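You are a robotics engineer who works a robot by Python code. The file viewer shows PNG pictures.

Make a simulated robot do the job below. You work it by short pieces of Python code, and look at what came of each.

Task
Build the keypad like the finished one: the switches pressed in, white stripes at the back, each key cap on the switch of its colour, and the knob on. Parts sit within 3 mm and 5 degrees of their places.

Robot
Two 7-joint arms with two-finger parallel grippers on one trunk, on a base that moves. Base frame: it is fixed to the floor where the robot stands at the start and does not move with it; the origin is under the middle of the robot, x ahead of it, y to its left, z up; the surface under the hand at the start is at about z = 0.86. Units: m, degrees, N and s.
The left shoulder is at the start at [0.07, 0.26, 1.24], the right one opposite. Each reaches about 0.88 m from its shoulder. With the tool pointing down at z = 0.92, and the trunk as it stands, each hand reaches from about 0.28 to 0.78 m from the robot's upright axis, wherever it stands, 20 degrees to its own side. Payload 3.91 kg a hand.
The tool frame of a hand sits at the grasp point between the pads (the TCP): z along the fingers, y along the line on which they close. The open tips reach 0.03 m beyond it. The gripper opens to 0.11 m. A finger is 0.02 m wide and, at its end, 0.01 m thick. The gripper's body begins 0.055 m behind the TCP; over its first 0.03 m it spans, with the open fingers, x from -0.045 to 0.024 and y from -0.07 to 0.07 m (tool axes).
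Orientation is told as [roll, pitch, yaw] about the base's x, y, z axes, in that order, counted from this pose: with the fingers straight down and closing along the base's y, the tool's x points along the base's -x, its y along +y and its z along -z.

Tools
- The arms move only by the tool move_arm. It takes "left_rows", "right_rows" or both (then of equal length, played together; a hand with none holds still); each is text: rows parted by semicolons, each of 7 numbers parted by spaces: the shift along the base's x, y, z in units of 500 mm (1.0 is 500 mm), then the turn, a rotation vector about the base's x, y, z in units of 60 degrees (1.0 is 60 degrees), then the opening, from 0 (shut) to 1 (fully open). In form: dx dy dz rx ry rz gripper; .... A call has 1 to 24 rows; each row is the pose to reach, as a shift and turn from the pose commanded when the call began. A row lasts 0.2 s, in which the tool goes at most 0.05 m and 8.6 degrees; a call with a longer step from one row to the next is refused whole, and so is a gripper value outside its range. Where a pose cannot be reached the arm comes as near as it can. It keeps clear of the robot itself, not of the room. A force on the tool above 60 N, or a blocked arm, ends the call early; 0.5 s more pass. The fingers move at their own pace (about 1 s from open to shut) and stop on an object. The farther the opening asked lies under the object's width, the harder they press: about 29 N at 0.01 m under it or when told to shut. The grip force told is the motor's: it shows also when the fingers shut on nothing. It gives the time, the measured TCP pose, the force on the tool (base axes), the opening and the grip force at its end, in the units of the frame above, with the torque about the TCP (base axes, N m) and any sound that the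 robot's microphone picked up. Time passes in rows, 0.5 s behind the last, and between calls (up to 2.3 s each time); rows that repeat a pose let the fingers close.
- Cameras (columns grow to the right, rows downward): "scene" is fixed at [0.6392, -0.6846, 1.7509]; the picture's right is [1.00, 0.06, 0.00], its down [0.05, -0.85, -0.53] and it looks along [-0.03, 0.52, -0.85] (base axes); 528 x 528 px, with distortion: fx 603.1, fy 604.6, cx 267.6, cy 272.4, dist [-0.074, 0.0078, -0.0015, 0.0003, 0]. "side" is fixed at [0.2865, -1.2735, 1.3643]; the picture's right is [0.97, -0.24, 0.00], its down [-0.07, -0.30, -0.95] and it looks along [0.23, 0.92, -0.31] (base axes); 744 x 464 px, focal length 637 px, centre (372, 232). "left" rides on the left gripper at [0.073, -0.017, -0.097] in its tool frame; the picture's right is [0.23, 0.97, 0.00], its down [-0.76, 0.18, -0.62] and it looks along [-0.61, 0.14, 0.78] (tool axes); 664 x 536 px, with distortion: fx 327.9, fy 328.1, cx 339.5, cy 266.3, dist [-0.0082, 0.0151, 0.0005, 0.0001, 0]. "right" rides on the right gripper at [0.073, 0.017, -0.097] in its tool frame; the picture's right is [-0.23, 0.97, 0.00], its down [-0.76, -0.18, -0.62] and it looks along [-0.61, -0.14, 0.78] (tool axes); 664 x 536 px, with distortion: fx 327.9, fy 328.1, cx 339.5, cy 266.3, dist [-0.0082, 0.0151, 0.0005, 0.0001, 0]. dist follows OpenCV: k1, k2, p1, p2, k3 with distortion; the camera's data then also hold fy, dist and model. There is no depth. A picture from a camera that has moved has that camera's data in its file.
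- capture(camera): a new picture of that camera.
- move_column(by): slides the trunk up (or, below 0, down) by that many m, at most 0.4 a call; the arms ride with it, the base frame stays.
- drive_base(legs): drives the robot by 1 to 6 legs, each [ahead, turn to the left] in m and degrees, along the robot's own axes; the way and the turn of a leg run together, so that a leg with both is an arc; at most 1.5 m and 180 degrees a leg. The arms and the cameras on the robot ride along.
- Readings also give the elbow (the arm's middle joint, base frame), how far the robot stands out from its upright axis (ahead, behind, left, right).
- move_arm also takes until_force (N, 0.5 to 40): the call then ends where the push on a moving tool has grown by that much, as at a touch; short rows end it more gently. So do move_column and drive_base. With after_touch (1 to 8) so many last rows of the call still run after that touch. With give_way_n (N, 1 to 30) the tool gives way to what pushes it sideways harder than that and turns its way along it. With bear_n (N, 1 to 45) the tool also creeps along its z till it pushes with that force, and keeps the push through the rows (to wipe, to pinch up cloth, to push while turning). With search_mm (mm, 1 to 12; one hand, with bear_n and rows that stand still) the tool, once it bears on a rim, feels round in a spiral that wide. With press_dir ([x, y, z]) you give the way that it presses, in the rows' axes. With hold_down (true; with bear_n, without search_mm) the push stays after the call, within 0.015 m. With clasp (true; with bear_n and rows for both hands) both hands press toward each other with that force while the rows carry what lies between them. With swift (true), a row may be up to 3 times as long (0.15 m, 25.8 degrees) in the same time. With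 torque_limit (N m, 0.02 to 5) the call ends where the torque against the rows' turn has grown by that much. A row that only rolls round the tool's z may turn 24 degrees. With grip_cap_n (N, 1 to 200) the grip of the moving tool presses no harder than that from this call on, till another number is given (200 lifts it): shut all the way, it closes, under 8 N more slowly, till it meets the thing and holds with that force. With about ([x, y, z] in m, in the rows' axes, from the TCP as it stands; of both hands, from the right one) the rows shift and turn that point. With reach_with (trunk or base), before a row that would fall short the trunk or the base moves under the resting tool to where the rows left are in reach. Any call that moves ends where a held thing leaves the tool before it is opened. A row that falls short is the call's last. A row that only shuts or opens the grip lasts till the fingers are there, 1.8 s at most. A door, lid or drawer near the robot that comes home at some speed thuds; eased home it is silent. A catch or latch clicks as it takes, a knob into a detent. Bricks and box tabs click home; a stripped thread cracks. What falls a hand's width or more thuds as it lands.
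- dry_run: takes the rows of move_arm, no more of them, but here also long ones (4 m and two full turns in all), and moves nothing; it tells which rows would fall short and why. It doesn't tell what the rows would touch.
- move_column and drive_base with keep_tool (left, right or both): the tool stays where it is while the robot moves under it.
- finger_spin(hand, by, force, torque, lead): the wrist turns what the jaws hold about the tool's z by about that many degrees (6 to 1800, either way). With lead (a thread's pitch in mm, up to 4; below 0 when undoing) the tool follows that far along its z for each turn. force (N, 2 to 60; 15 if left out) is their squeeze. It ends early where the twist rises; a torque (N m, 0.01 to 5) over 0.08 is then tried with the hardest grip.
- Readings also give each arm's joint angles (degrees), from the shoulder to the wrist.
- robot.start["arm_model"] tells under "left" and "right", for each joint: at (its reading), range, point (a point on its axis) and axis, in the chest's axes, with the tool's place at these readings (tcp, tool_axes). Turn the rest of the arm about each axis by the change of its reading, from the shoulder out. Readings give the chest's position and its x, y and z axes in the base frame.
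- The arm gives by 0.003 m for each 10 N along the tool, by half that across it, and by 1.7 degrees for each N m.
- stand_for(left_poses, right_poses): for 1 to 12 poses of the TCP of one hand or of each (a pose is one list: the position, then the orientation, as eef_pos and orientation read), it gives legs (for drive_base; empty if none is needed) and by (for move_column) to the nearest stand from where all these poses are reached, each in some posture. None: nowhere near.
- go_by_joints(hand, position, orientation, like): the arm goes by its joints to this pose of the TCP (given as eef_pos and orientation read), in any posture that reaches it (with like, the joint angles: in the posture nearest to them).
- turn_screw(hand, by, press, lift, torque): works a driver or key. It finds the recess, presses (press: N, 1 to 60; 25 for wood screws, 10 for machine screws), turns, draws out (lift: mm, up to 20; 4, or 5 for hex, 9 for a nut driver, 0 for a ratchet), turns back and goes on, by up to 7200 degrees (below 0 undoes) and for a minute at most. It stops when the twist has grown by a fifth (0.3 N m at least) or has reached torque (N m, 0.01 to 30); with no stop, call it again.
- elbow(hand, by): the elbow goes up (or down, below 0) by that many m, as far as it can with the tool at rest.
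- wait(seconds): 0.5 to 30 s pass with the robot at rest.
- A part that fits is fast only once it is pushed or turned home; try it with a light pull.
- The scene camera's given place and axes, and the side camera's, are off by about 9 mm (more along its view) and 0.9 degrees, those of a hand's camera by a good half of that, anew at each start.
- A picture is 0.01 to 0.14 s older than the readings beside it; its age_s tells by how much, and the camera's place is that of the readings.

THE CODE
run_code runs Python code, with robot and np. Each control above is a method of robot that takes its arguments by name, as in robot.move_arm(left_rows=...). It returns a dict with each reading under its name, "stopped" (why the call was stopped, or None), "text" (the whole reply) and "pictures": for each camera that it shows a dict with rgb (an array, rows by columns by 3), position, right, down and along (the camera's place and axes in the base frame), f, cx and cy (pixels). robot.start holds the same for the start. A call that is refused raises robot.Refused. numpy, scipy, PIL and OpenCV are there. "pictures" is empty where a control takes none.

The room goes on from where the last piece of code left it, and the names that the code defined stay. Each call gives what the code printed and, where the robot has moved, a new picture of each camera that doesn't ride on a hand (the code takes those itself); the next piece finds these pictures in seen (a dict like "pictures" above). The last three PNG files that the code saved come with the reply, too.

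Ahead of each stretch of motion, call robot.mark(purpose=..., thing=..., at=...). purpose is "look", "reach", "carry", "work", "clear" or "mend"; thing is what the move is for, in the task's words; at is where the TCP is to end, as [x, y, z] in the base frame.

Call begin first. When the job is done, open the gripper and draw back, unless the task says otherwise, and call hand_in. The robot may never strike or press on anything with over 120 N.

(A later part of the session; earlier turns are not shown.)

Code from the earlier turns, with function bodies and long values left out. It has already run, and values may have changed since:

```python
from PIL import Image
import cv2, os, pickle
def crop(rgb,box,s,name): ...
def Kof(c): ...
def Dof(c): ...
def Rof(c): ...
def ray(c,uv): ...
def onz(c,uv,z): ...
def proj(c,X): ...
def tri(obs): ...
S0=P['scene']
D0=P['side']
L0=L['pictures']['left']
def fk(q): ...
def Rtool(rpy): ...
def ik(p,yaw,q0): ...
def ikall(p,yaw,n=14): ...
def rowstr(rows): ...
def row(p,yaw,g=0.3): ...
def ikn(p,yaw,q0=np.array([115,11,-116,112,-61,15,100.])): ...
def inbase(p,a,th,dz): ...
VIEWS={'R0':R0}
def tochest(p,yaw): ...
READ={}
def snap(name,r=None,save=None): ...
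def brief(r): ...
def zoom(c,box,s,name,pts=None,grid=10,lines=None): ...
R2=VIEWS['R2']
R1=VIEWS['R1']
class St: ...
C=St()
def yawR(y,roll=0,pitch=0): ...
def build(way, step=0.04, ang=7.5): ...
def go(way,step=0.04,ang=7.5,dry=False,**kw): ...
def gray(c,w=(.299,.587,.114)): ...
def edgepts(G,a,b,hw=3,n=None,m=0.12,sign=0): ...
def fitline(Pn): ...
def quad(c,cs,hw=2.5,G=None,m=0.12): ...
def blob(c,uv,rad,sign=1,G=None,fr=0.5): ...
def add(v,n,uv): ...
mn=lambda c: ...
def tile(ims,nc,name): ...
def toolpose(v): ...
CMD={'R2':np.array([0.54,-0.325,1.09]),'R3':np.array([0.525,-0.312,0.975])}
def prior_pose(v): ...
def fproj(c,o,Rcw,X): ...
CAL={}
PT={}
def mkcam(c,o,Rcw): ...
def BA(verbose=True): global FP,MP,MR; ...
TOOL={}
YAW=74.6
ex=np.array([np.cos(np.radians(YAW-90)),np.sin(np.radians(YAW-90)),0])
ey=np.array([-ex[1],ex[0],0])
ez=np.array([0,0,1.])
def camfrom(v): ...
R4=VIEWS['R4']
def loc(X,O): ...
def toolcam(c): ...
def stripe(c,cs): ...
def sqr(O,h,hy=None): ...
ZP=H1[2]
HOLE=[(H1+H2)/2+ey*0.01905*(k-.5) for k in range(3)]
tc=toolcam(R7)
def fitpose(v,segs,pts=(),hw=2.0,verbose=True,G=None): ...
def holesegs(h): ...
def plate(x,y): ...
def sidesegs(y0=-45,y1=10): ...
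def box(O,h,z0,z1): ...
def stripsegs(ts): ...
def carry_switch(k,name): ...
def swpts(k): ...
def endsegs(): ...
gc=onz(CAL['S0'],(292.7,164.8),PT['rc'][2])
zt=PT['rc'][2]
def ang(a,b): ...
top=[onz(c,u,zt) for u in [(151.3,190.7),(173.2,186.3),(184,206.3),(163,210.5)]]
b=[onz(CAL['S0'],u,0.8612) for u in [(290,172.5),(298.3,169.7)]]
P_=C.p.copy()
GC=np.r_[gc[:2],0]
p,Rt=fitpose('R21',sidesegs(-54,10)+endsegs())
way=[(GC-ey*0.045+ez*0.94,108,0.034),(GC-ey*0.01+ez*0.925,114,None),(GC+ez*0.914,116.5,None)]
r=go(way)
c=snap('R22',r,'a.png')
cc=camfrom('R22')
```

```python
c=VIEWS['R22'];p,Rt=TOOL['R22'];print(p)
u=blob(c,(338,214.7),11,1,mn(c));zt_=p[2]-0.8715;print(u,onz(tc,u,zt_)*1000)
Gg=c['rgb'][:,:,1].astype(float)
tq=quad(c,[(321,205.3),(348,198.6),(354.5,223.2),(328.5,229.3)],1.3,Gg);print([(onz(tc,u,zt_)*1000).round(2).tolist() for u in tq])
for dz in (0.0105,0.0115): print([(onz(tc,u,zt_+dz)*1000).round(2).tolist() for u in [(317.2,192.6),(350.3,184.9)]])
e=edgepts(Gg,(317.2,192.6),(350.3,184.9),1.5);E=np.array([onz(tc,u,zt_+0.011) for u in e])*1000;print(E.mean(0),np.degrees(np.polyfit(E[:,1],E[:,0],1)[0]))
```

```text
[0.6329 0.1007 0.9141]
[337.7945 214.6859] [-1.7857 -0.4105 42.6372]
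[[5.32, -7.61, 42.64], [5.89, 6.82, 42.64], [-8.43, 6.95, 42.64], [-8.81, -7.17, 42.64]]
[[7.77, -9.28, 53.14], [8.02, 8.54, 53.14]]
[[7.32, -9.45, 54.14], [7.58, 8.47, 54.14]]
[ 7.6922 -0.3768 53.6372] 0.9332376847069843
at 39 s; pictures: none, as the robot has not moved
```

```python
G0=C.p+Rt[:,1]*-0.0004;G0[2]=0.8919
r=go([(G0+ez*0.008,None,0.029),(G0,None,0.026),(G0,None,0.0,1)])
CMD['R23']=C.p.copy();c=snap('R23',r);cc=camfrom('R23');zcap=TOOL['R23'][0][2]-0.8715
u=blob(c,(337,235),12,1,mn(c));print(u,zcap,onz(tc,u,zcap)*1000)
zoom(c,(290,180,390,270),8,'a.png',pts=[u])
assert 0.0155<r['right_grip_width']<0.0185
T=HOLE[2]-ey*0.0016-ex*0.0004;T[2]=0.9245
robot.mark(purpose='carry',thing='green key cap',at=[T[0],T[1],0.918])
way=[(G0+ez*0.012,None,None),(G0+ez*0.034-ey*0.015,112,None),(T+ey*0.03+ez*0.013,79,None),(T+ey*0.007+ez*0.007,YAW,None),(T,YAW,None)]
r=go(way)
c=snap('R24',r)
p,Rt=fitpose('R24',sidesegs(-45,10),[(HOLE[0]+ez*.0066+ex*.0047,stripe(c,proj(camfrom('R24'),sqr(HOLE[0]+ez*.0066+ex*.0047,.0016,.0061)[:4])))]);print(loc(p,HOLE[2]),(p-C.p)*1000)
u=blob(c,u,12,1,mn(c));print(u,onz(tc,u,zcap)*1000)
zoom(c,(270,100,390,270),6,'b.png',pts=proj(CAL['R24'],swpts(0)+swpts(1)+swpts(2)[2:]))
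```

```text
{'stopped': None, 'clock': 40.2, 'right_eef_pos': [0.6333, 0.1004, 0.892], 'right_orientation': [-0.1, 0.2, 116.7], 'right_ft_force': [-0.2, -0.1, -0.8], 'right_wrist_torque': [-0.01, -0.03, 0.01], 'right_grip_width': 0.0173, 'right_grip_force': 28.8, 'right_joint angles': [95.9, -16.2, -121.4, 70.1, -60.3, 16.0, 65.4]}
   >> ["right joints allow a turn about the tool's z of: [120.0, -250.0]"]
[338.4523 238.0364] 0.02053356192039757 [-1.7355 -0.078  20.5336]
{'stopped': None, 'clock': 42.5, 'right_eef_pos': [0.6042, -0.0719, 0.9247], 'right_orientation': [-0.2, -0.3, 74.7], 'right_ft_force': [-0.3, 0.3, 0.0], 'right_wrist_torque': [-0.04, 0.02, 0.01], 'right_grip_width': 0.0169, 'right_grip_force': 29.6, 'right_joint angles': [98.4, 12.9, -113.3, 106.0, -67.1, 1.9, 110.2]}
   >> ["right joints allow a turn about the tool's z of: [60.0, -290.0]"]
R24 tool [ 0.6049 -0.0729  0.9238] d [ 0.6  -0.81 -0.87  0.    0.   -0.  ] sd [0.11 0.14 0.16] med res 0.05914478011400677
[-0.33 -1.74 42.55] [ 0.028  -0.1548 -0.7492]
[338.5623 238.2318] [-1.8511 -0.053  20.5336]
at 43 s; pictures: scene, side, a.png, b.png
```

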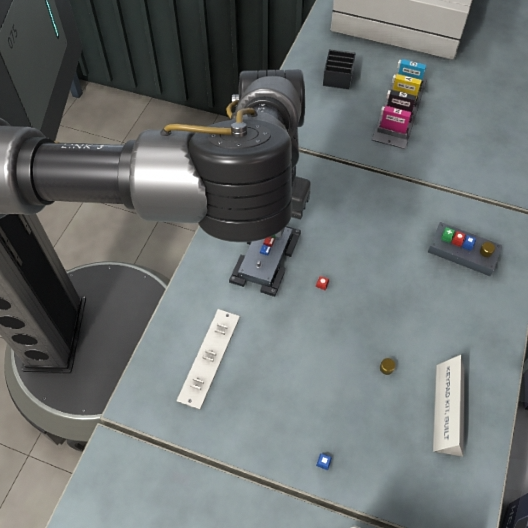

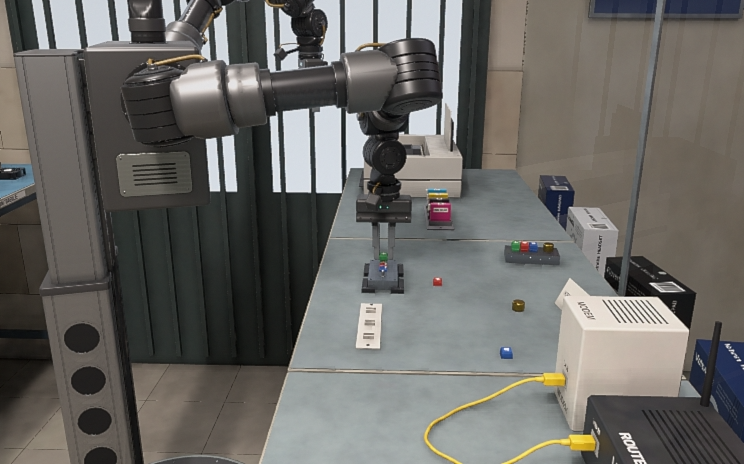

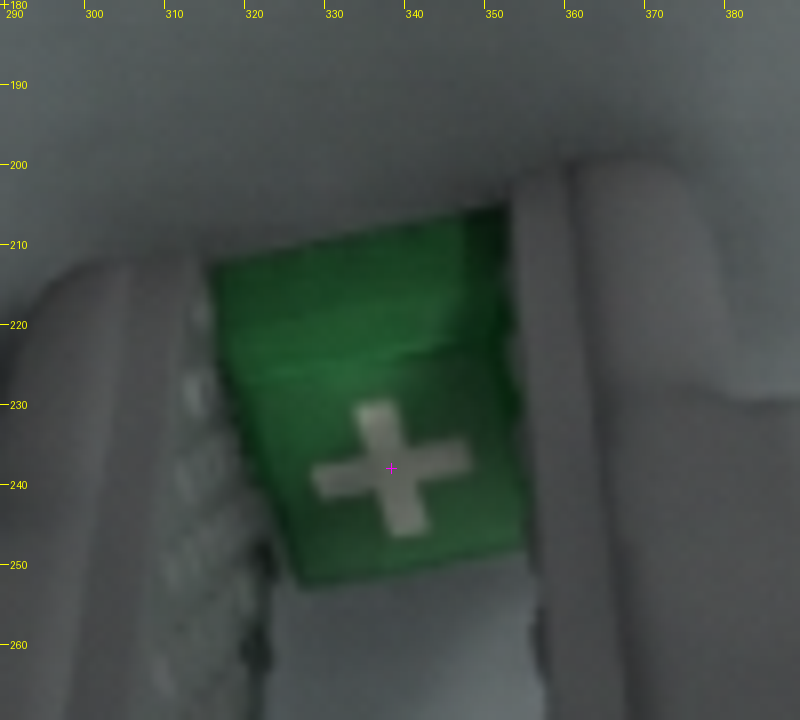

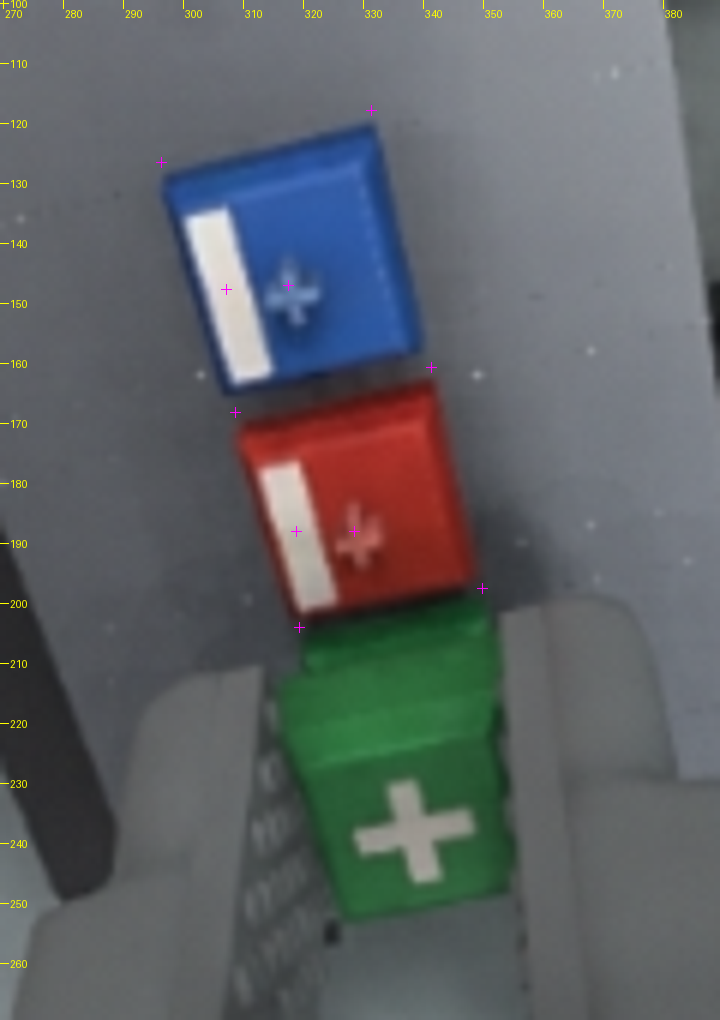

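```python
def stripec(v,k,cam=None):
    c=VIEWS[v];cam=cam or CAL[v];G=mn(c);u0=proj(cam,HOLE[k]+ez*.0066+ex*.0047)[0]
    x0,y0=int(u0[0])-14,int(u0[1])-24;W=G[y0:y0+48,x0:x0+28];th=(np.percentile(W,98)+np.percentile(W,25))/2*1.1
    n,lab=cv2.connectedComponents((W>th).astype(np.uint8));l=lab[24,14]
    if l==0: l=np.bincount(lab[20:28,10:18].ravel())[1:].argmax()+1
    yy,xx=np.nonzero(lab==l);u=np.array([xx.mean()+x0,yy.mean()+y0])
    q=quad(c,proj(cam,sqr(HOLE[k]+ez*.0066+ex*.0047,.0016,.0061)[:4])+(u-u0),1.3,G)
    x=np.cross(np.cross(np.r_[q[0],1],np.r_[q[2],1]),np.cross(np.r_[q[1],1],np.r_[q[3],1]));return x[:2]/x[2]
for v,ks in [('R21',[0,1,2]),('R16',[1,2]),('R11',[2])]:
    print(v,[loc(onz(CAL[v],stripec(v,k),ZP+.0066),HOLE[k]).tolist() for k in ks])
SP=[HOLE[k]+ez*.0066+ex*.0047 for k in range(3)]
us=[stripec('R24',k) for k in (0,1)];print(us)
p,Rt=fitpose('R24',sidesegs(-45,10),list(zip(SP,us)));print(loc(p,HOLE[2]))
c=VIEWS['R24']
for k in (0,1):
    ux=blob(c,proj(CAL['R24'],HOLE[k]+ez*.009)[0],5.5,1,mn(c));print(ux,loc(onz(CAL['R24'],ux,ZP+.009),HOLE[k]))
print('cap centre vs stem',loc(p+Rt@onz(tc,u,zcap),HOLE[2]))
Gg=c['rgb'][:,:,1].astype(float)
e=edgepts(Gg,(317,212.3),(351,205.3),1.5,sign=1);E=np.array([onz(tc,u_,zcap+0.0112) for u_ in e])*1000;print(E.mean(0),np.degrees(np.polyfit(E[:,1],E[:,0],1)[0]))
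# finished keypad: height of its caps
for nm,a,b in [('red',(459.7,235.4),(48,403.6)),('blue',(470.2,239.3),(24,405.6))]:
    print(nm,tri([(CAL['S0'],blob(S0,a,3.5,1,mn(S0))),(CAL['R6'],b)]))
print('screw',tri([(CAL['S0'],(433.3,243.6)),(CAL['R6'],(78.6,368))]))
```

```text
R21 [[4.63, -0.39, 6.61], [4.63, -0.53, 6.61], [4.68, -0.37, 6.61]]
R16 [[4.75, 0.07, 6.61], [4.79, -0.35, 6.61]]
R11 [[4.79, -0.43, 6.61]]
[array([307.8204, 149.179 ]), array([319.4329, 189.3733])]
R24 tool [ 0.6047 -0.0735  0.9238] d [ 0.44 -1.45 -0.87  0.    0.   -0.02] sd [0.1  0.13 0.16] med res 0.05650437716330961
[-0.31 -2.4  42.55]
[318.1258 148.5773] [-0.08 -0.01  9.01]
[329.3795 188.8283] [-0.26 -0.26  9.01]
cap centre vs stem [-0.2  -0.48 22.02]
[ 7.1052 -0.0803 31.7336] 0.9718213113362486
red (array([ 0.9296, -0.0611,  0.899 ]), [array([ 0. , -0.4]), array([-0.3, -0.7])])
blue (array([ 0.9463, -0.0705,  0.9013]), [array([ 0. , -0.1]), array([-0. , -0.1])])
screw (array([ 0.8871, -0.0718,  0.883 ]), [array([-0. ,  0.1]), array([0.1, 0.2])])
at 43 s; pictures: none, as the robot has not moved
```

```python
robot.mark(purpose='work',thing='green key cap',at=[T[0],T[1],0.919])
T2=C.p+ex*0.0002+ey*0.0006
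r=go([(T2-ez*0.0006,None,None),(T2-ez*0.0085,None,None,4)],until_force=18)
c=snap('R25',r);camfrom('R25')
us=[stripec('R25',k) for k in (0,1)]
p,Rt=fitpose('R25',sidesegs(-45,10),list(zip(SP,us)));print(loc(p,HOLE[2]),(p-C.p)*1000)
u2=blob(c,u,12,1,mn(c));print(u2,'cap centre vs stem',loc(p+Rt@onz(tc,u2,zcap),HOLE[2]))
zoom(c,(280,140,390,270),7,'b.png',pts=proj(CAL['R25'],swpts(0)+swpts(1)))
zoom(seen['side'],(355,240,415,300),12,'a.png')
```

```text
{'stopped': None, 'clock': 43.8, 'right_eef_pos': [0.6044, -0.0724, 0.92], 'right_orientation': [-0.3, -0.2, 74.7], 'right_ft_force': [-1.2, -2.3, 10.4], 'right_wrist_torque': [-0.1, 0.05, -0.02], 'right_grip_width': 0.0169, 'right_grip_force': 28.9, 'right_joint angles': [97.9, 12.6, -113.5, 105.3, -67.0, 1.5, 109.7]}
   >> ["right joints allow a turn about the tool's z of: [60.0, -290.0]", 'heard: snap']
R25 tool [ 0.605  -0.0726  0.9206] d [ 0.56 -0.02  0.43  0.    0.   -0.01] sd [0.1  0.12 0.15] med res 0.054405278681776116
[-0.32 -1.38 39.37] [-0.2155 -0.3382  4.5686]
[338.5371 238.2542] cap centre vs stem [-0.16  0.55 18.84]
at 44 s; pictures: scene, side, b.png, a.png
```

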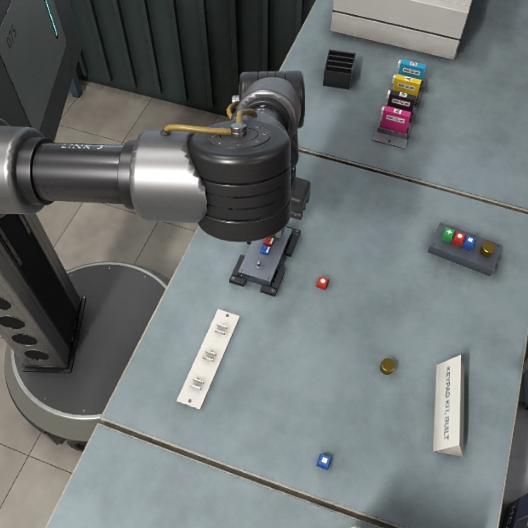

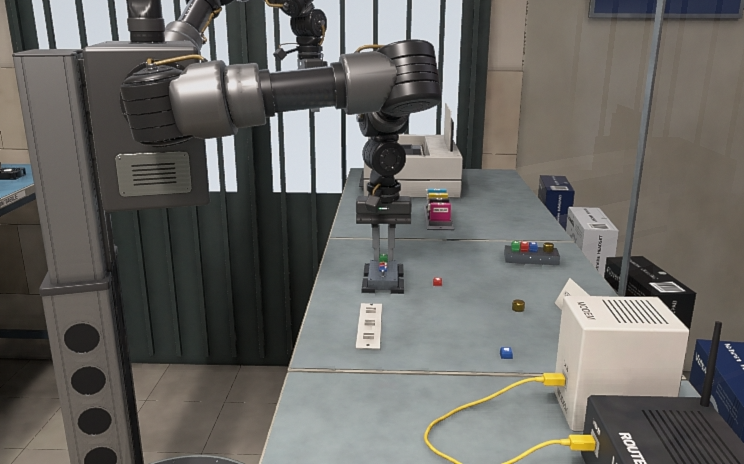

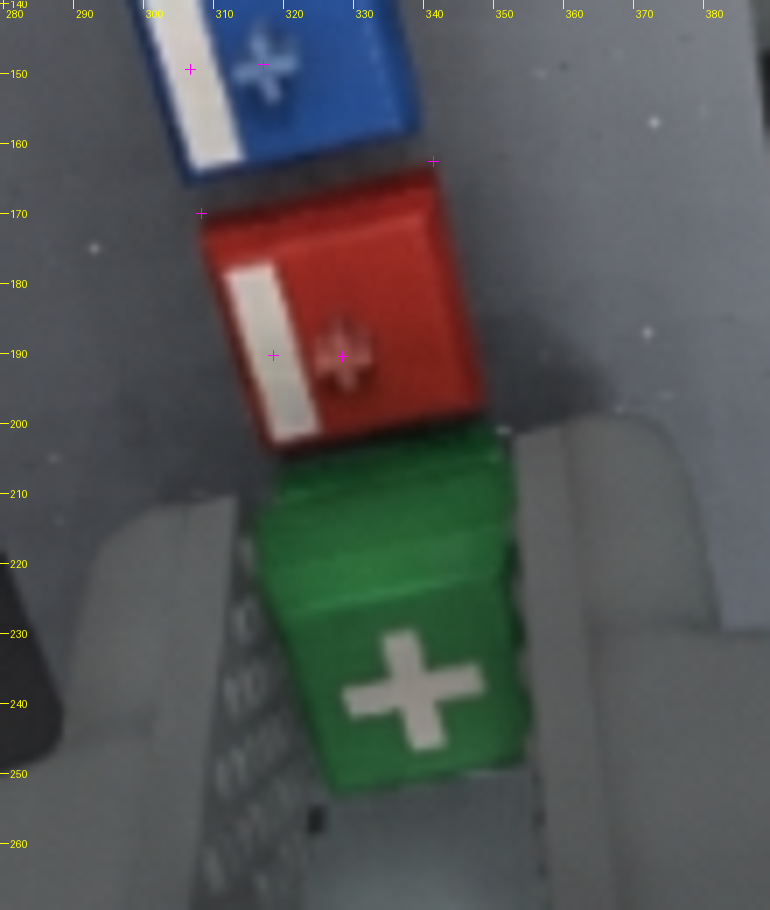

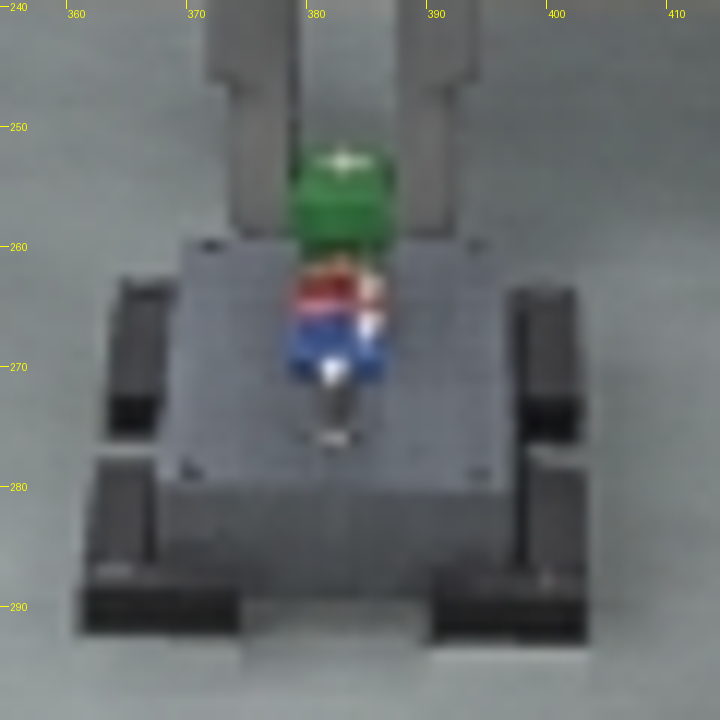

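```python
P_=C.p.copy()
robot.mark(purpose='clear',thing='green key cap',at=(P_+ez*0.028-ey*0.005).tolist())
r=go([(P_+ez*0.002,None,0.028),(P_+ez*0.002,None,0.031),(P_+ez*0.014,None,None),(P_+ez*0.028-ey*0.005,None,None)])
c=snap('R26',r);camfrom('R26')
us=[stripec('R26',k) for k in (0,1)]
p,Rt=fitpose('R26',sidesegs(-54,10),list(zip(SP,us)));print((p-C.p)*1000)
ug=blob(c,proj(CAL['R26'],HOLE[2]+ez*.0185)[0],11,1,mn(c));print([loc(onz(CAL['R26'],ug,ZP+h),HOLE[2]).tolist() for h in (.018,.019)])
zoom(c,(280,140,390,270),7,'a.png',pts=proj(CAL['R26'],swpts(0)+swpts(1)+[HOLE[2]+ez*.0185]))
RC=np.r_[PT['rc'][:2],0];YR=72.6
def dirv(y): return np.array([np.cos(np.radians(y)),np.sin(np.radians(y)),0])
A=RC-dirv(YR)*0.0016
robot.mark(purpose='reach',thing='red key cap',at=[A[0],A[1],0.892])
mid_=A+(np.r_[C.p[:2],0]-A)*0.33
r=go([(mid_+ez*0.938,73,0.032),(A+(mid_-A)*0.2+ez*0.922,YR,None),(A+ez*0.91,YR,None)])
CMD['R27']=C.p.copy();c=snap('R27',r);cc=camfrom('R27');p,Rt=TOOL['R27'];zt_=p[2]-0.8715
u=blob(c,proj(cc,PT['rc'])[0],11,1,mn(c));print(u,onz(tc,u,zt_)*1000,(p-C.p)*1000)
zoom(c,(290,160,390,260),8,'b.png',pts=[u])
```

```text
{'stopped': None, 'clock': 45.1, 'right_eef_pos': [0.6031, -0.0769, 0.943], 'right_orientation': [0.1, 0.1, 74.7], 'right_ft_force': [-0.2, -0.3, 0.4], 'right_wrist_torque': [-0.01, -0.02, -0.03], 'right_grip_width': 0.0309, 'right_grip_force': 0.1, 'right_joint angles': [100.3, 13.8, -111.8, 107.3, -68.6, 4.0, 110.6]}
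   >> ["right joints allow a turn about the tool's z of: [60.0, -290.0]"]
R26 tool [ 0.6032 -0.0767  0.9427] d [ 0.28  0.1  -0.41  0.01  0.    0.01] sd [0.12 0.17 0.17] med res 0.0482872420685766
[-0.6635  0.2945 -1.3265]
[[-0.1, 0.31, 18.01], [-0.23, -0.26, 19.01]]
{'stopped': None, 'clock': 46.6, 'right_eef_pos': [0.6952, -0.1545, 0.9096], 'right_orientation': [-0.1, -0.1, 72.8], 'right_ft_force': [-0.3, 0.6, -0.5], 'right_wrist_torque': [0.01, -0.02, -0.01], 'right_grip_width': 0.0309, 'right_grip_force': 0.0, 'right_joint angles': [97.4, 20.0, -118.3, 88.5, -64.3, 7.5, 88.9]}
   >> ["right joints allow a turn about the tool's z of: [90.0, -270.0]"]
[338.841  218.5221] [-1.6531  0.1628 38.2424] [-0.348   0.5272 -0.2576]
at 47 s; pictures: scene, side, a.png, b.png
```

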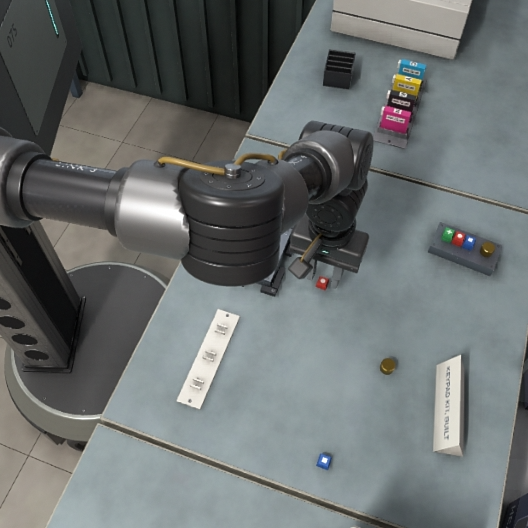

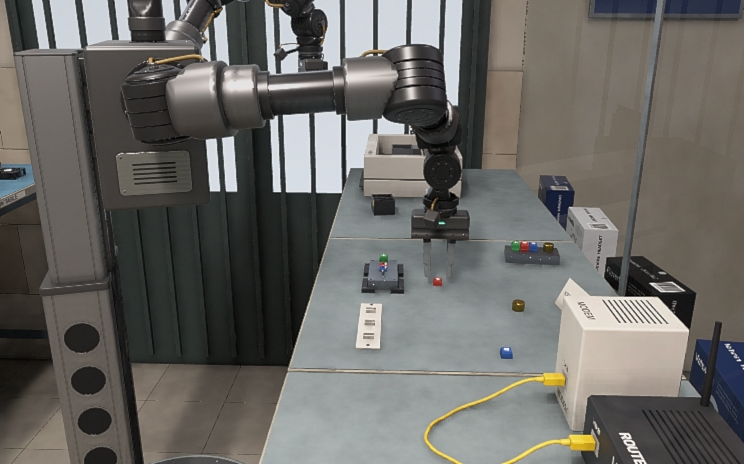

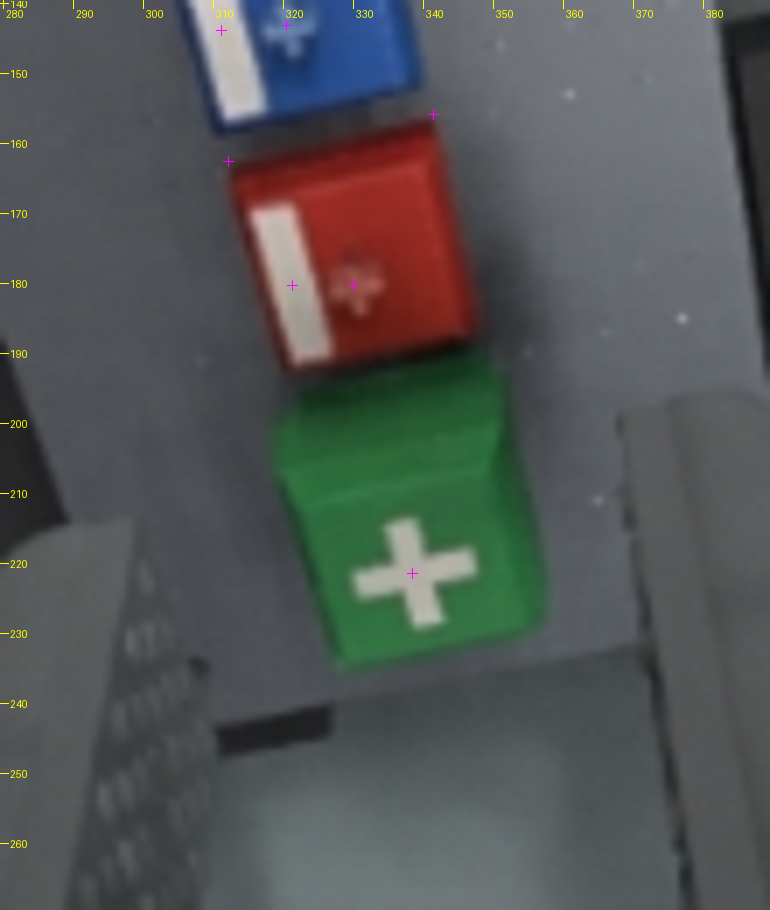

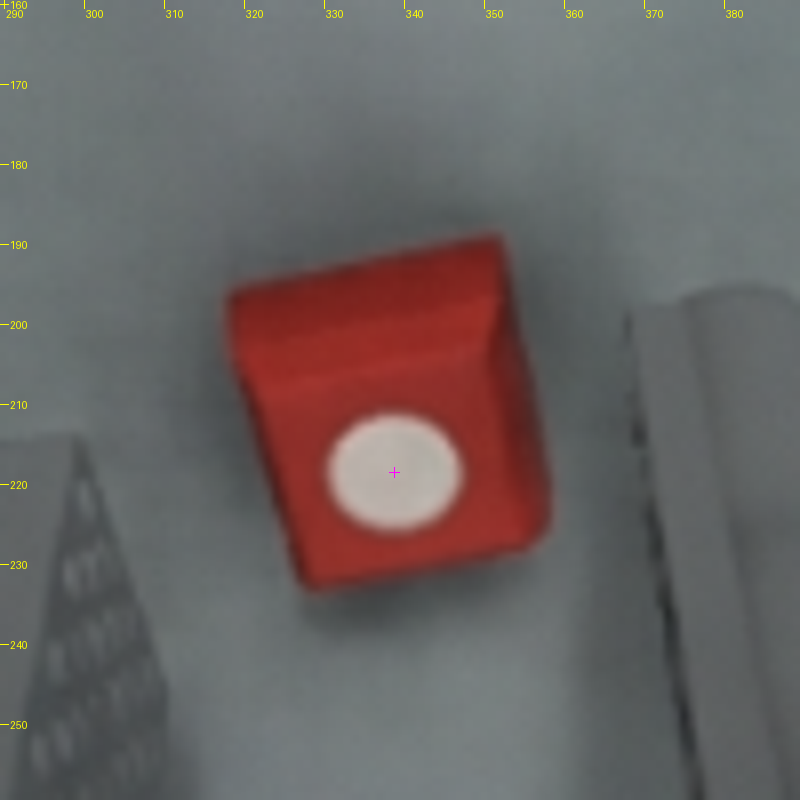

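```python
G0=C.p+Rt[:,1]*0.0002;G0[2]=0.8921
r=go([(G0+ez*0.007,None,0.028),(G0,None,0.026),(G0,None,0.0,1)])
CMD['R28']=C.p.copy();c=snap('R28',r);cc=camfrom('R28');zcap=TOOL['R28'][0][2]-0.8715
u=blob(c,(338.5,238),12,1,mn(c));print(u,zcap,onz(tc,u,zcap)*1000)
assert 0.0155<r['right_grip_width']<0.0185
T=HOLE[1]-ey*0.0026-ex*0.0002;T[2]=0.9255
robot.mark(purpose='carry',thing='red key cap',at=[T[0],T[1],0.920])
d_=np.r_[(G0-T)[:2],0]
way=[(G0+ez*0.012,None,None),(G0+ez*0.036-d_*0.2,73.2,None),(T+d_*0.25+ez*0.016,YAW,None),(T+d_*0.03-ey*0.001+ez*0.009,YAW,None),(T,YAW,None)]
r=go(way)
c=snap('R29',r);camfrom('R29')
us=[stripec('R29',0)]
p,Rt=fitpose('R29',sidesegs(-54,10)+endsegs(),list(zip(SP,us)));print(loc(p,HOLE[1]),(p-C.p)*1000)
u=blob(c,u,12,1,mn(c));print(u,onz(tc,u,zcap)*1000,'cap centre vs stem',loc(p+Rt@onz(tc,u,zcap),HOLE[1]))
zoom(c,(280,140,390,290),6,'b.png',pts=proj(CAL['R29'],swpts(0)+swpts(1)[2:]))
```

```text
{'stopped': None, 'clock': 48.1, 'right_eef_pos': [0.6952, -0.1547, 0.8918], 'right_orientation': [-0.1, 0.0, 72.7], 'right_ft_force': [0.5, 0.0, -0.3], 'right_wrist_torque': [0.01, 0.0, 0.01], 'right_grip_width': 0.0172, 'right_grip_force': 29.1, 'right_joint angles': [95.4, 19.6, -118.7, 87.1, -63.3, 6.3, 88.1]}
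   >> ["right joints allow a turn about the tool's z of: [90.0, -270.0]"]
[338.6918 237.5772] 0.020472448894898854 [-1.478   0.0952 20.4724]
{'stopped': None, 'clock': 49.7, 'right_eef_pos': [0.5991, -0.0921, 0.9253], 'right_orientation': [0.1, -0.1, 74.2], 'right_ft_force': [0.0, -0.3, 0.1], 'right_wrist_torque': [0.0, -0.03, -0.01], 'right_grip_width': 0.0172, 'right_grip_force': 28.9, 'right_joint angles': [98.9, 15.6, -113.8, 108.7, -67.0, 1.5, 110.3]}
   >> ["right joints allow a turn about the tool's z of: [60.0, -290.0]"]
R29 tool [ 0.6    -0.0923  0.9254] d [ 0.71 -0.21  0.26 -0.   -0.    0.03] sd [0.08 0.06 0.14] med res 0.06261853484089622
[ 0.09 -2.65 44.24] [ 0.269 -0.128 -0.056]
[338.7078 237.6057] [-1.4948  0.0988 20.4724] cap centre vs stem [-0.04 -1.13 23.77]
at 50 s; pictures: scene, side, b.png
```

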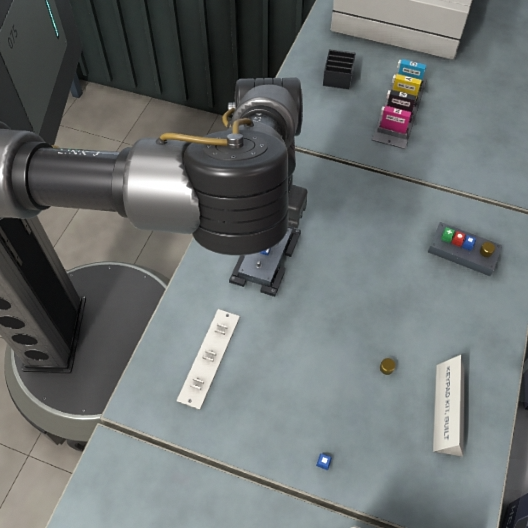

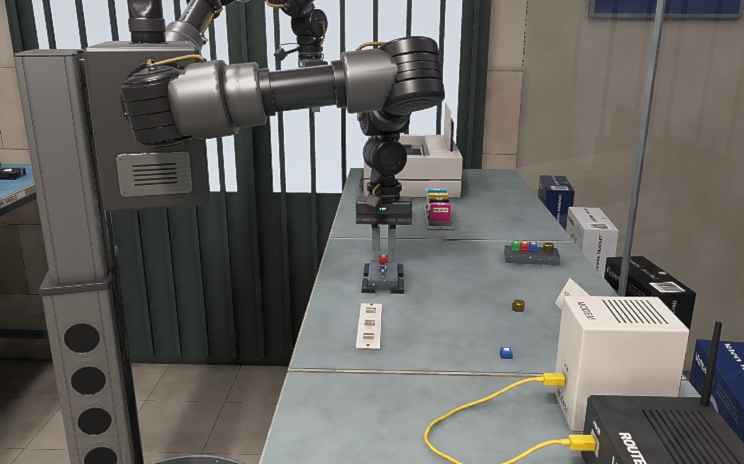

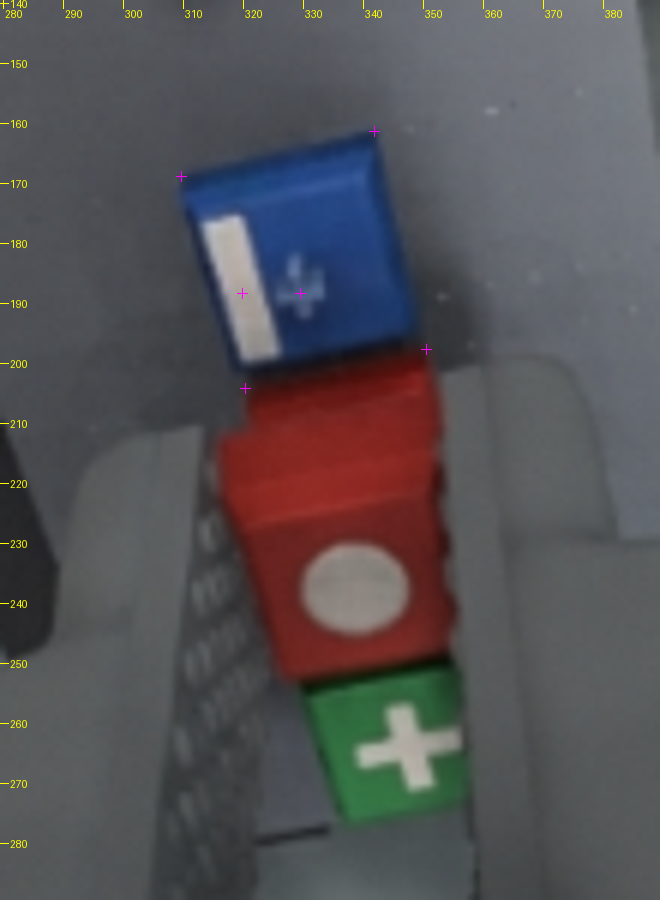

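```python
robot.mark(purpose='work',thing='red key cap',at=[HOLE[1][0],HOLE[1][1]-0.0015,0.920])
T2=C.p+ey*0.0011
r=go([(T2-ez*0.001,YAW+0.2,None),(T2-ez*0.0095,None,None,4)],until_force=18)
c=snap('R30',r);camfrom('R30')
us=[stripec('R30',0)]
p,Rt=fitpose('R30',sidesegs(-54,10)+endsegs(),list(zip(SP,us)));print(loc(p,HOLE[1]),(p-C.p)*1000)
u2=blob(c,u,12,1,mn(c));print(u2,'cap centre vs stem',loc(p+Rt@onz(tc,u2,zcap),HOLE[1]))
zoom(c,(280,140,390,290),6,'b.png',pts=proj(CAL['R30'],swpts(0)+[HOLE[2]+ez*.0185,HOLE[1]+ez*.0185]))
```

```text
{'stopped': None, 'clock': 51.0, 'right_eef_pos': [0.5999, -0.0914, 0.9203], 'right_orientation': [0.0, -0.1, 74.9], 'right_ft_force': [-2.0, 0.8, 10.3], 'right_wrist_torque': [0.03, 0.05, 0.0], 'right_grip_width': 0.0172, 'right_grip_force': 28.8, 'right_joint angles': [98.2, 15.4, -114.0, 108.0, -66.7, 0.9, 109.3]}
   >> ["right joints allow a turn about the tool's z of: [60.0, -290.0]", 'heard: snap']
R30 tool [ 0.6004 -0.091   0.9206] d [ 0.37  0.31  0.11  0.    0.   -0.01] sd [0.07 0.06 0.13] med res 0.04980652702789437
[ 0.17 -1.35 39.4 ] [0.3963 0.0499 4.6038]
[338.6962 237.6252] cap centre vs stem [ 0.06  0.21 18.93]
at 51 s; pictures: scene, side, b.png
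```

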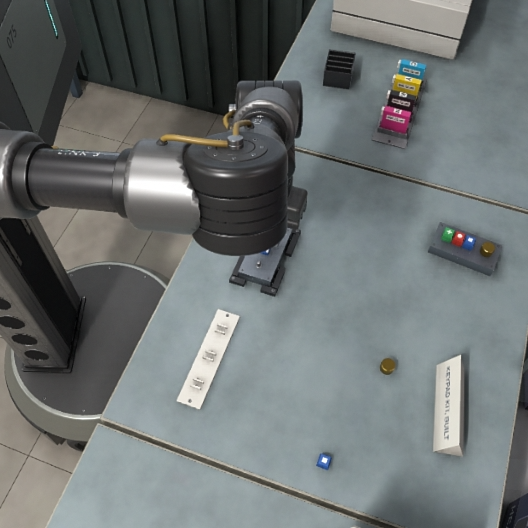

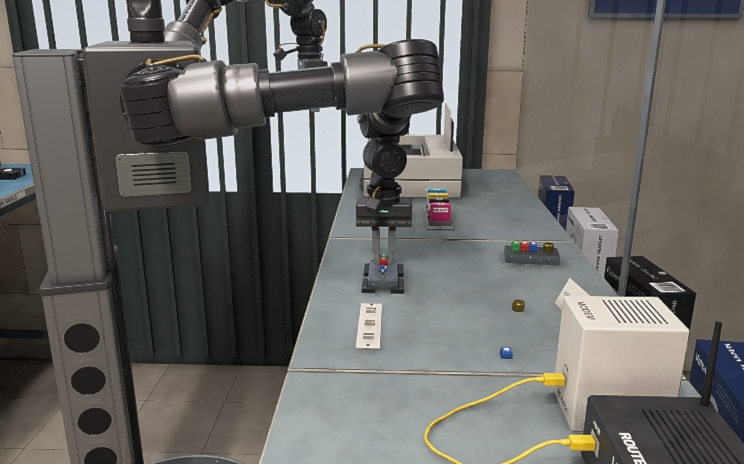

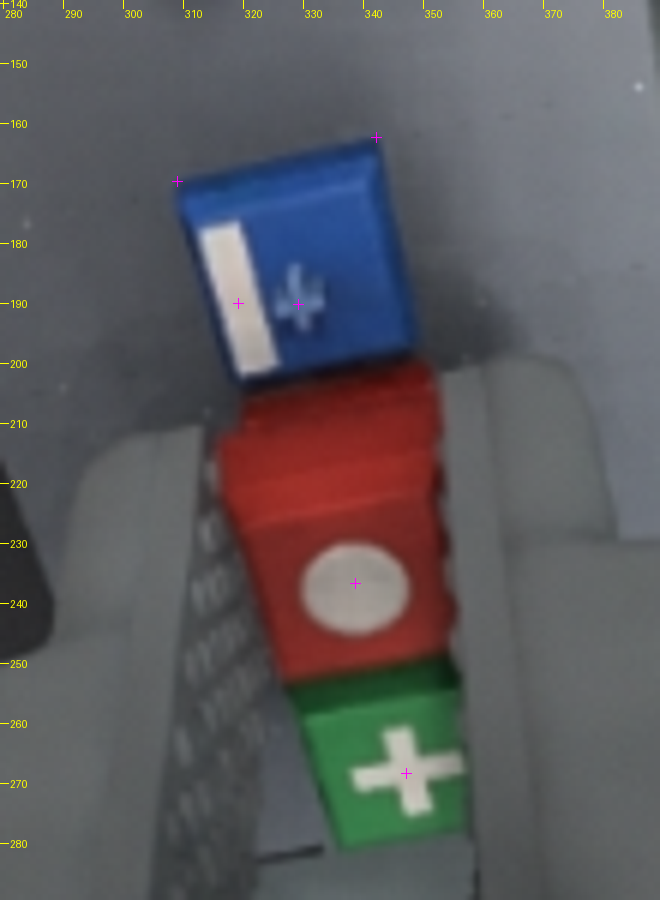

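```python
P_=C.p.copy()
robot.mark(purpose='clear',thing='red key cap',at=(P_+ez*0.028-ey*0.008).tolist())
r=go([(P_+ez*0.002,None,0.028),(P_+ez*0.002,None,0.031),(P_+ez*0.014,None,None),(P_+ez*0.028-ey*0.008,None,None)])
c=snap('R31',r);camfrom('R31')
p,Rt=fitpose('R31',sidesegs(-54,10)+endsegs(),list(zip(SP,[stripec('R31',0)])));print((p-C.p)*1000)
zoom(c,(280,140,390,290),6,'a.png',pts=proj(CAL['R31'],swpts(0)+[HOLE[2]+ez*.0185,HOLE[1]+ez*.0185]))
BC=np.r_[PT['bc'][:2],0];YB=72.5
A=BC-dirv(YB)*0.0016
robot.mark(purpose='reach',thing='blue key cap',at=[A[0],A[1],0.892])
d_=np.r_[C.p[:2],0]-A
way=[(A+d_*0.13+ez*0.938,73,0.032),(A+d_*0.03+ez*0.922,YB,None),(A+ez*0.91,YB,None)]
go(way,step=0.047,dry=True)
r=go(way,step=0.047)
CMD['R32']=C.p.copy();c=snap('R32',r);cc=camfrom('R32');p,Rt=TOOL['R32'];zt_=p[2]-0.8715
u=blob(c,proj(cc,PT['bc'])[0],12,1,mn(c));print(u,onz(tc,u,zt_)*1000,(p-C.p)*1000)
zoom(c,(290,160,390,260),8,'b.png',pts=[u])
```

```text
{'stopped': None, 'clock': 52.4, 'right_eef_pos': [0.5983, -0.0993, 0.9452], 'right_orientation': [0.0, -0.1, 74.9], 'right_ft_force': [0.0, -0.3, 0.1], 'right_wrist_torque': [0.01, -0.03, 0.01], 'right_grip_width': 0.0308, 'right_grip_force': 0.0, 'right_joint angles': [100.8, 17.2, -112.5, 110.8, -68.2, 2.9, 110.3]}
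   >> ["right joints allow a turn about the tool's z of: [60.0, -290.0]"]
R31 tool [ 0.5982 -0.0997  0.9438] d [-0.22 -0.42 -1.21  0.    0.    0.  ] sd [0.09 0.08 0.16] med res 0.05512224703163317
[ 0.2587 -0.9683 -0.2297]
9 every row is in reach
{'stopped': None, 'clock': 54.7, 'right_eef_pos': [0.7069, -0.4555, 0.911], 'right_orientation': [0.2, -0.2, 72.5], 'right_ft_force': [0.0, 0.0, -0.3], 'right_wrist_torque': [-0.01, 0.01, 0.0], 'right_grip_width': 0.0308, 'right_grip_force': 0.1, 'right_joint angles': [100.1, 48.3, -125.9, 75.6, -63.9, 13.5, 48.8]}
   >> ["right joints allow a turn about the tool's z of: [130.0, -230.0]"]
[338.1215 230.7015] [-8.9873 -1.9286 38.9923] [0.193  0.4353 0.4923]
at 55 s; pictures: scene, side, a.png, b.png
```

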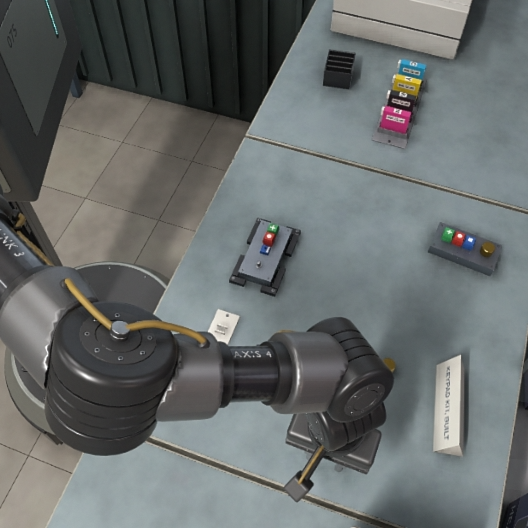

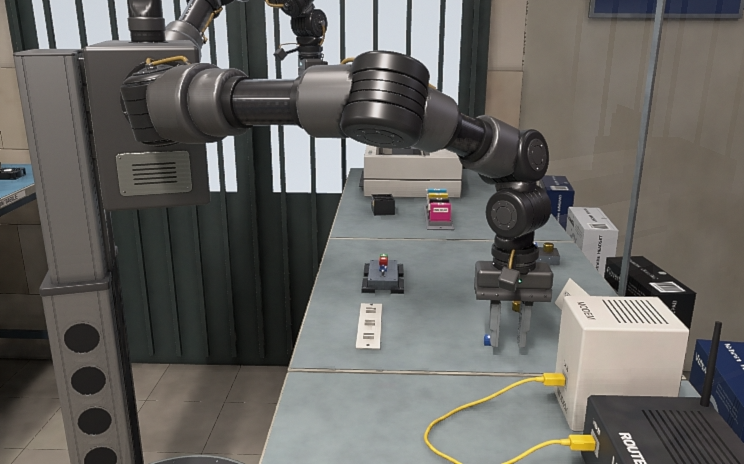

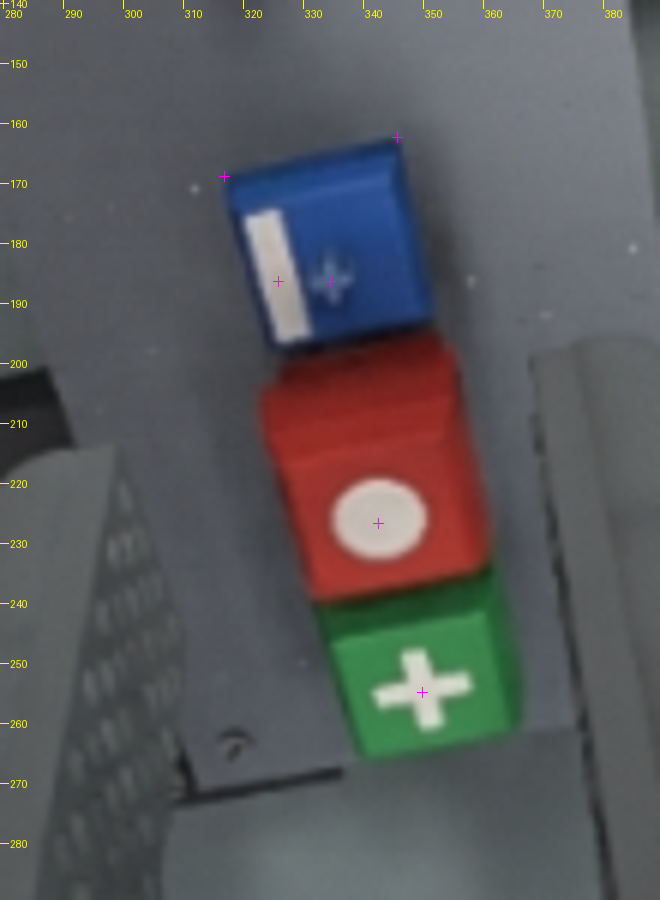

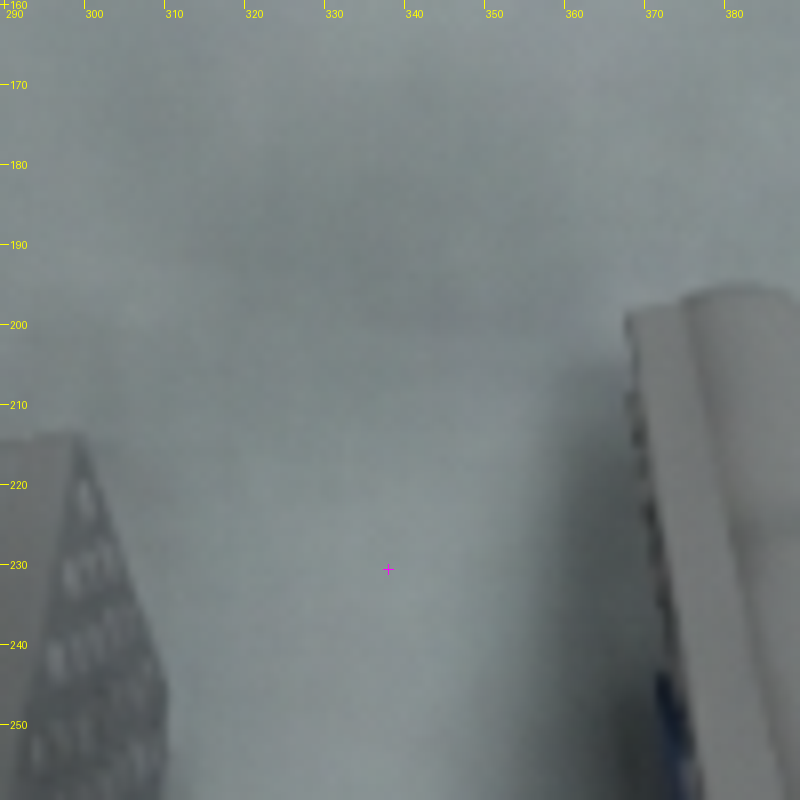

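```python
c=VIEWS['R32'];Image.fromarray(c['rgb']).save('a.png')
D=robot.capture(camera='side')['pictures']['side'];S=robot.capture(camera='scene')['pictures']['scene']
tile([zoom(D,(465,310,545,370),8,None),zoom(D0,(465,310,545,370),8,None),zoom(c,(340,210,420,300),7,None),zoom(S,(270,400,350,490),7,None)],2,'b.png')
print(onz(D0,(506,352),0.866),onz(D0,(489,340),0.866),onz(CAL['R32'],(373,250),0.866))
print(READ['R32']['text'])
```

```text
[ 0.7183 -0.4369  0.866 ] [ 0.7087 -0.392   0.866 ] [ 0.7026 -0.424   0.866 ]
clock: 54.7
left_eef_pos: [0.5353, 0.4437, 1.1695]
left_orientation: [-0.1, 0.0, 3.0]
left_ft_force: [0.3, 0.1, 0.4]
left_wrist_torque: [-0.01, -0.03, -0.02]
left_grip_width: 0.11
left_grip_force: 0.0
left_joint angles: [-27.3, 131.9, 35.4, 114.8, -73.4, 32.8, 142.3]
left_elbow: [0.31, 0.5432, 1.4636]
right_eef_pos: [0.7069, -0.4555, 0.911]
right_orientation: [0.2, -0.2, 72.5]
right_ft_force: [0.0, 0.0, -0.3]
right_wrist_torque: [-0.01, 0.01, 0.0]
right_grip_width: 0.0308
right_grip_force: 0.1
right_joint angles: [100.1, 48.3, -125.9, 75.6, -63.9, 13.5, 48.8]
right_elbow: [0.4919, -0.5045, 1.2656]
right joints allow a turn about the tool's z of: [130.0, -230.0]
trunk travel left (down, up): [-0.75, 0.19]
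robot x, y, heading: [0.126, 0.0052, 3.1]
stands out: [0.618, 0.284, 0.614, 0.604]
chest position: [0.1256, 0.0029, 1.2379]
chest axes: [[0.9986, 0.0524, -0.0001], [-0.0524, 0.9986, -0.0004], [0.0001, 0.0004, 1.0]]
at 55 s; pictures: a.png, b.png
```

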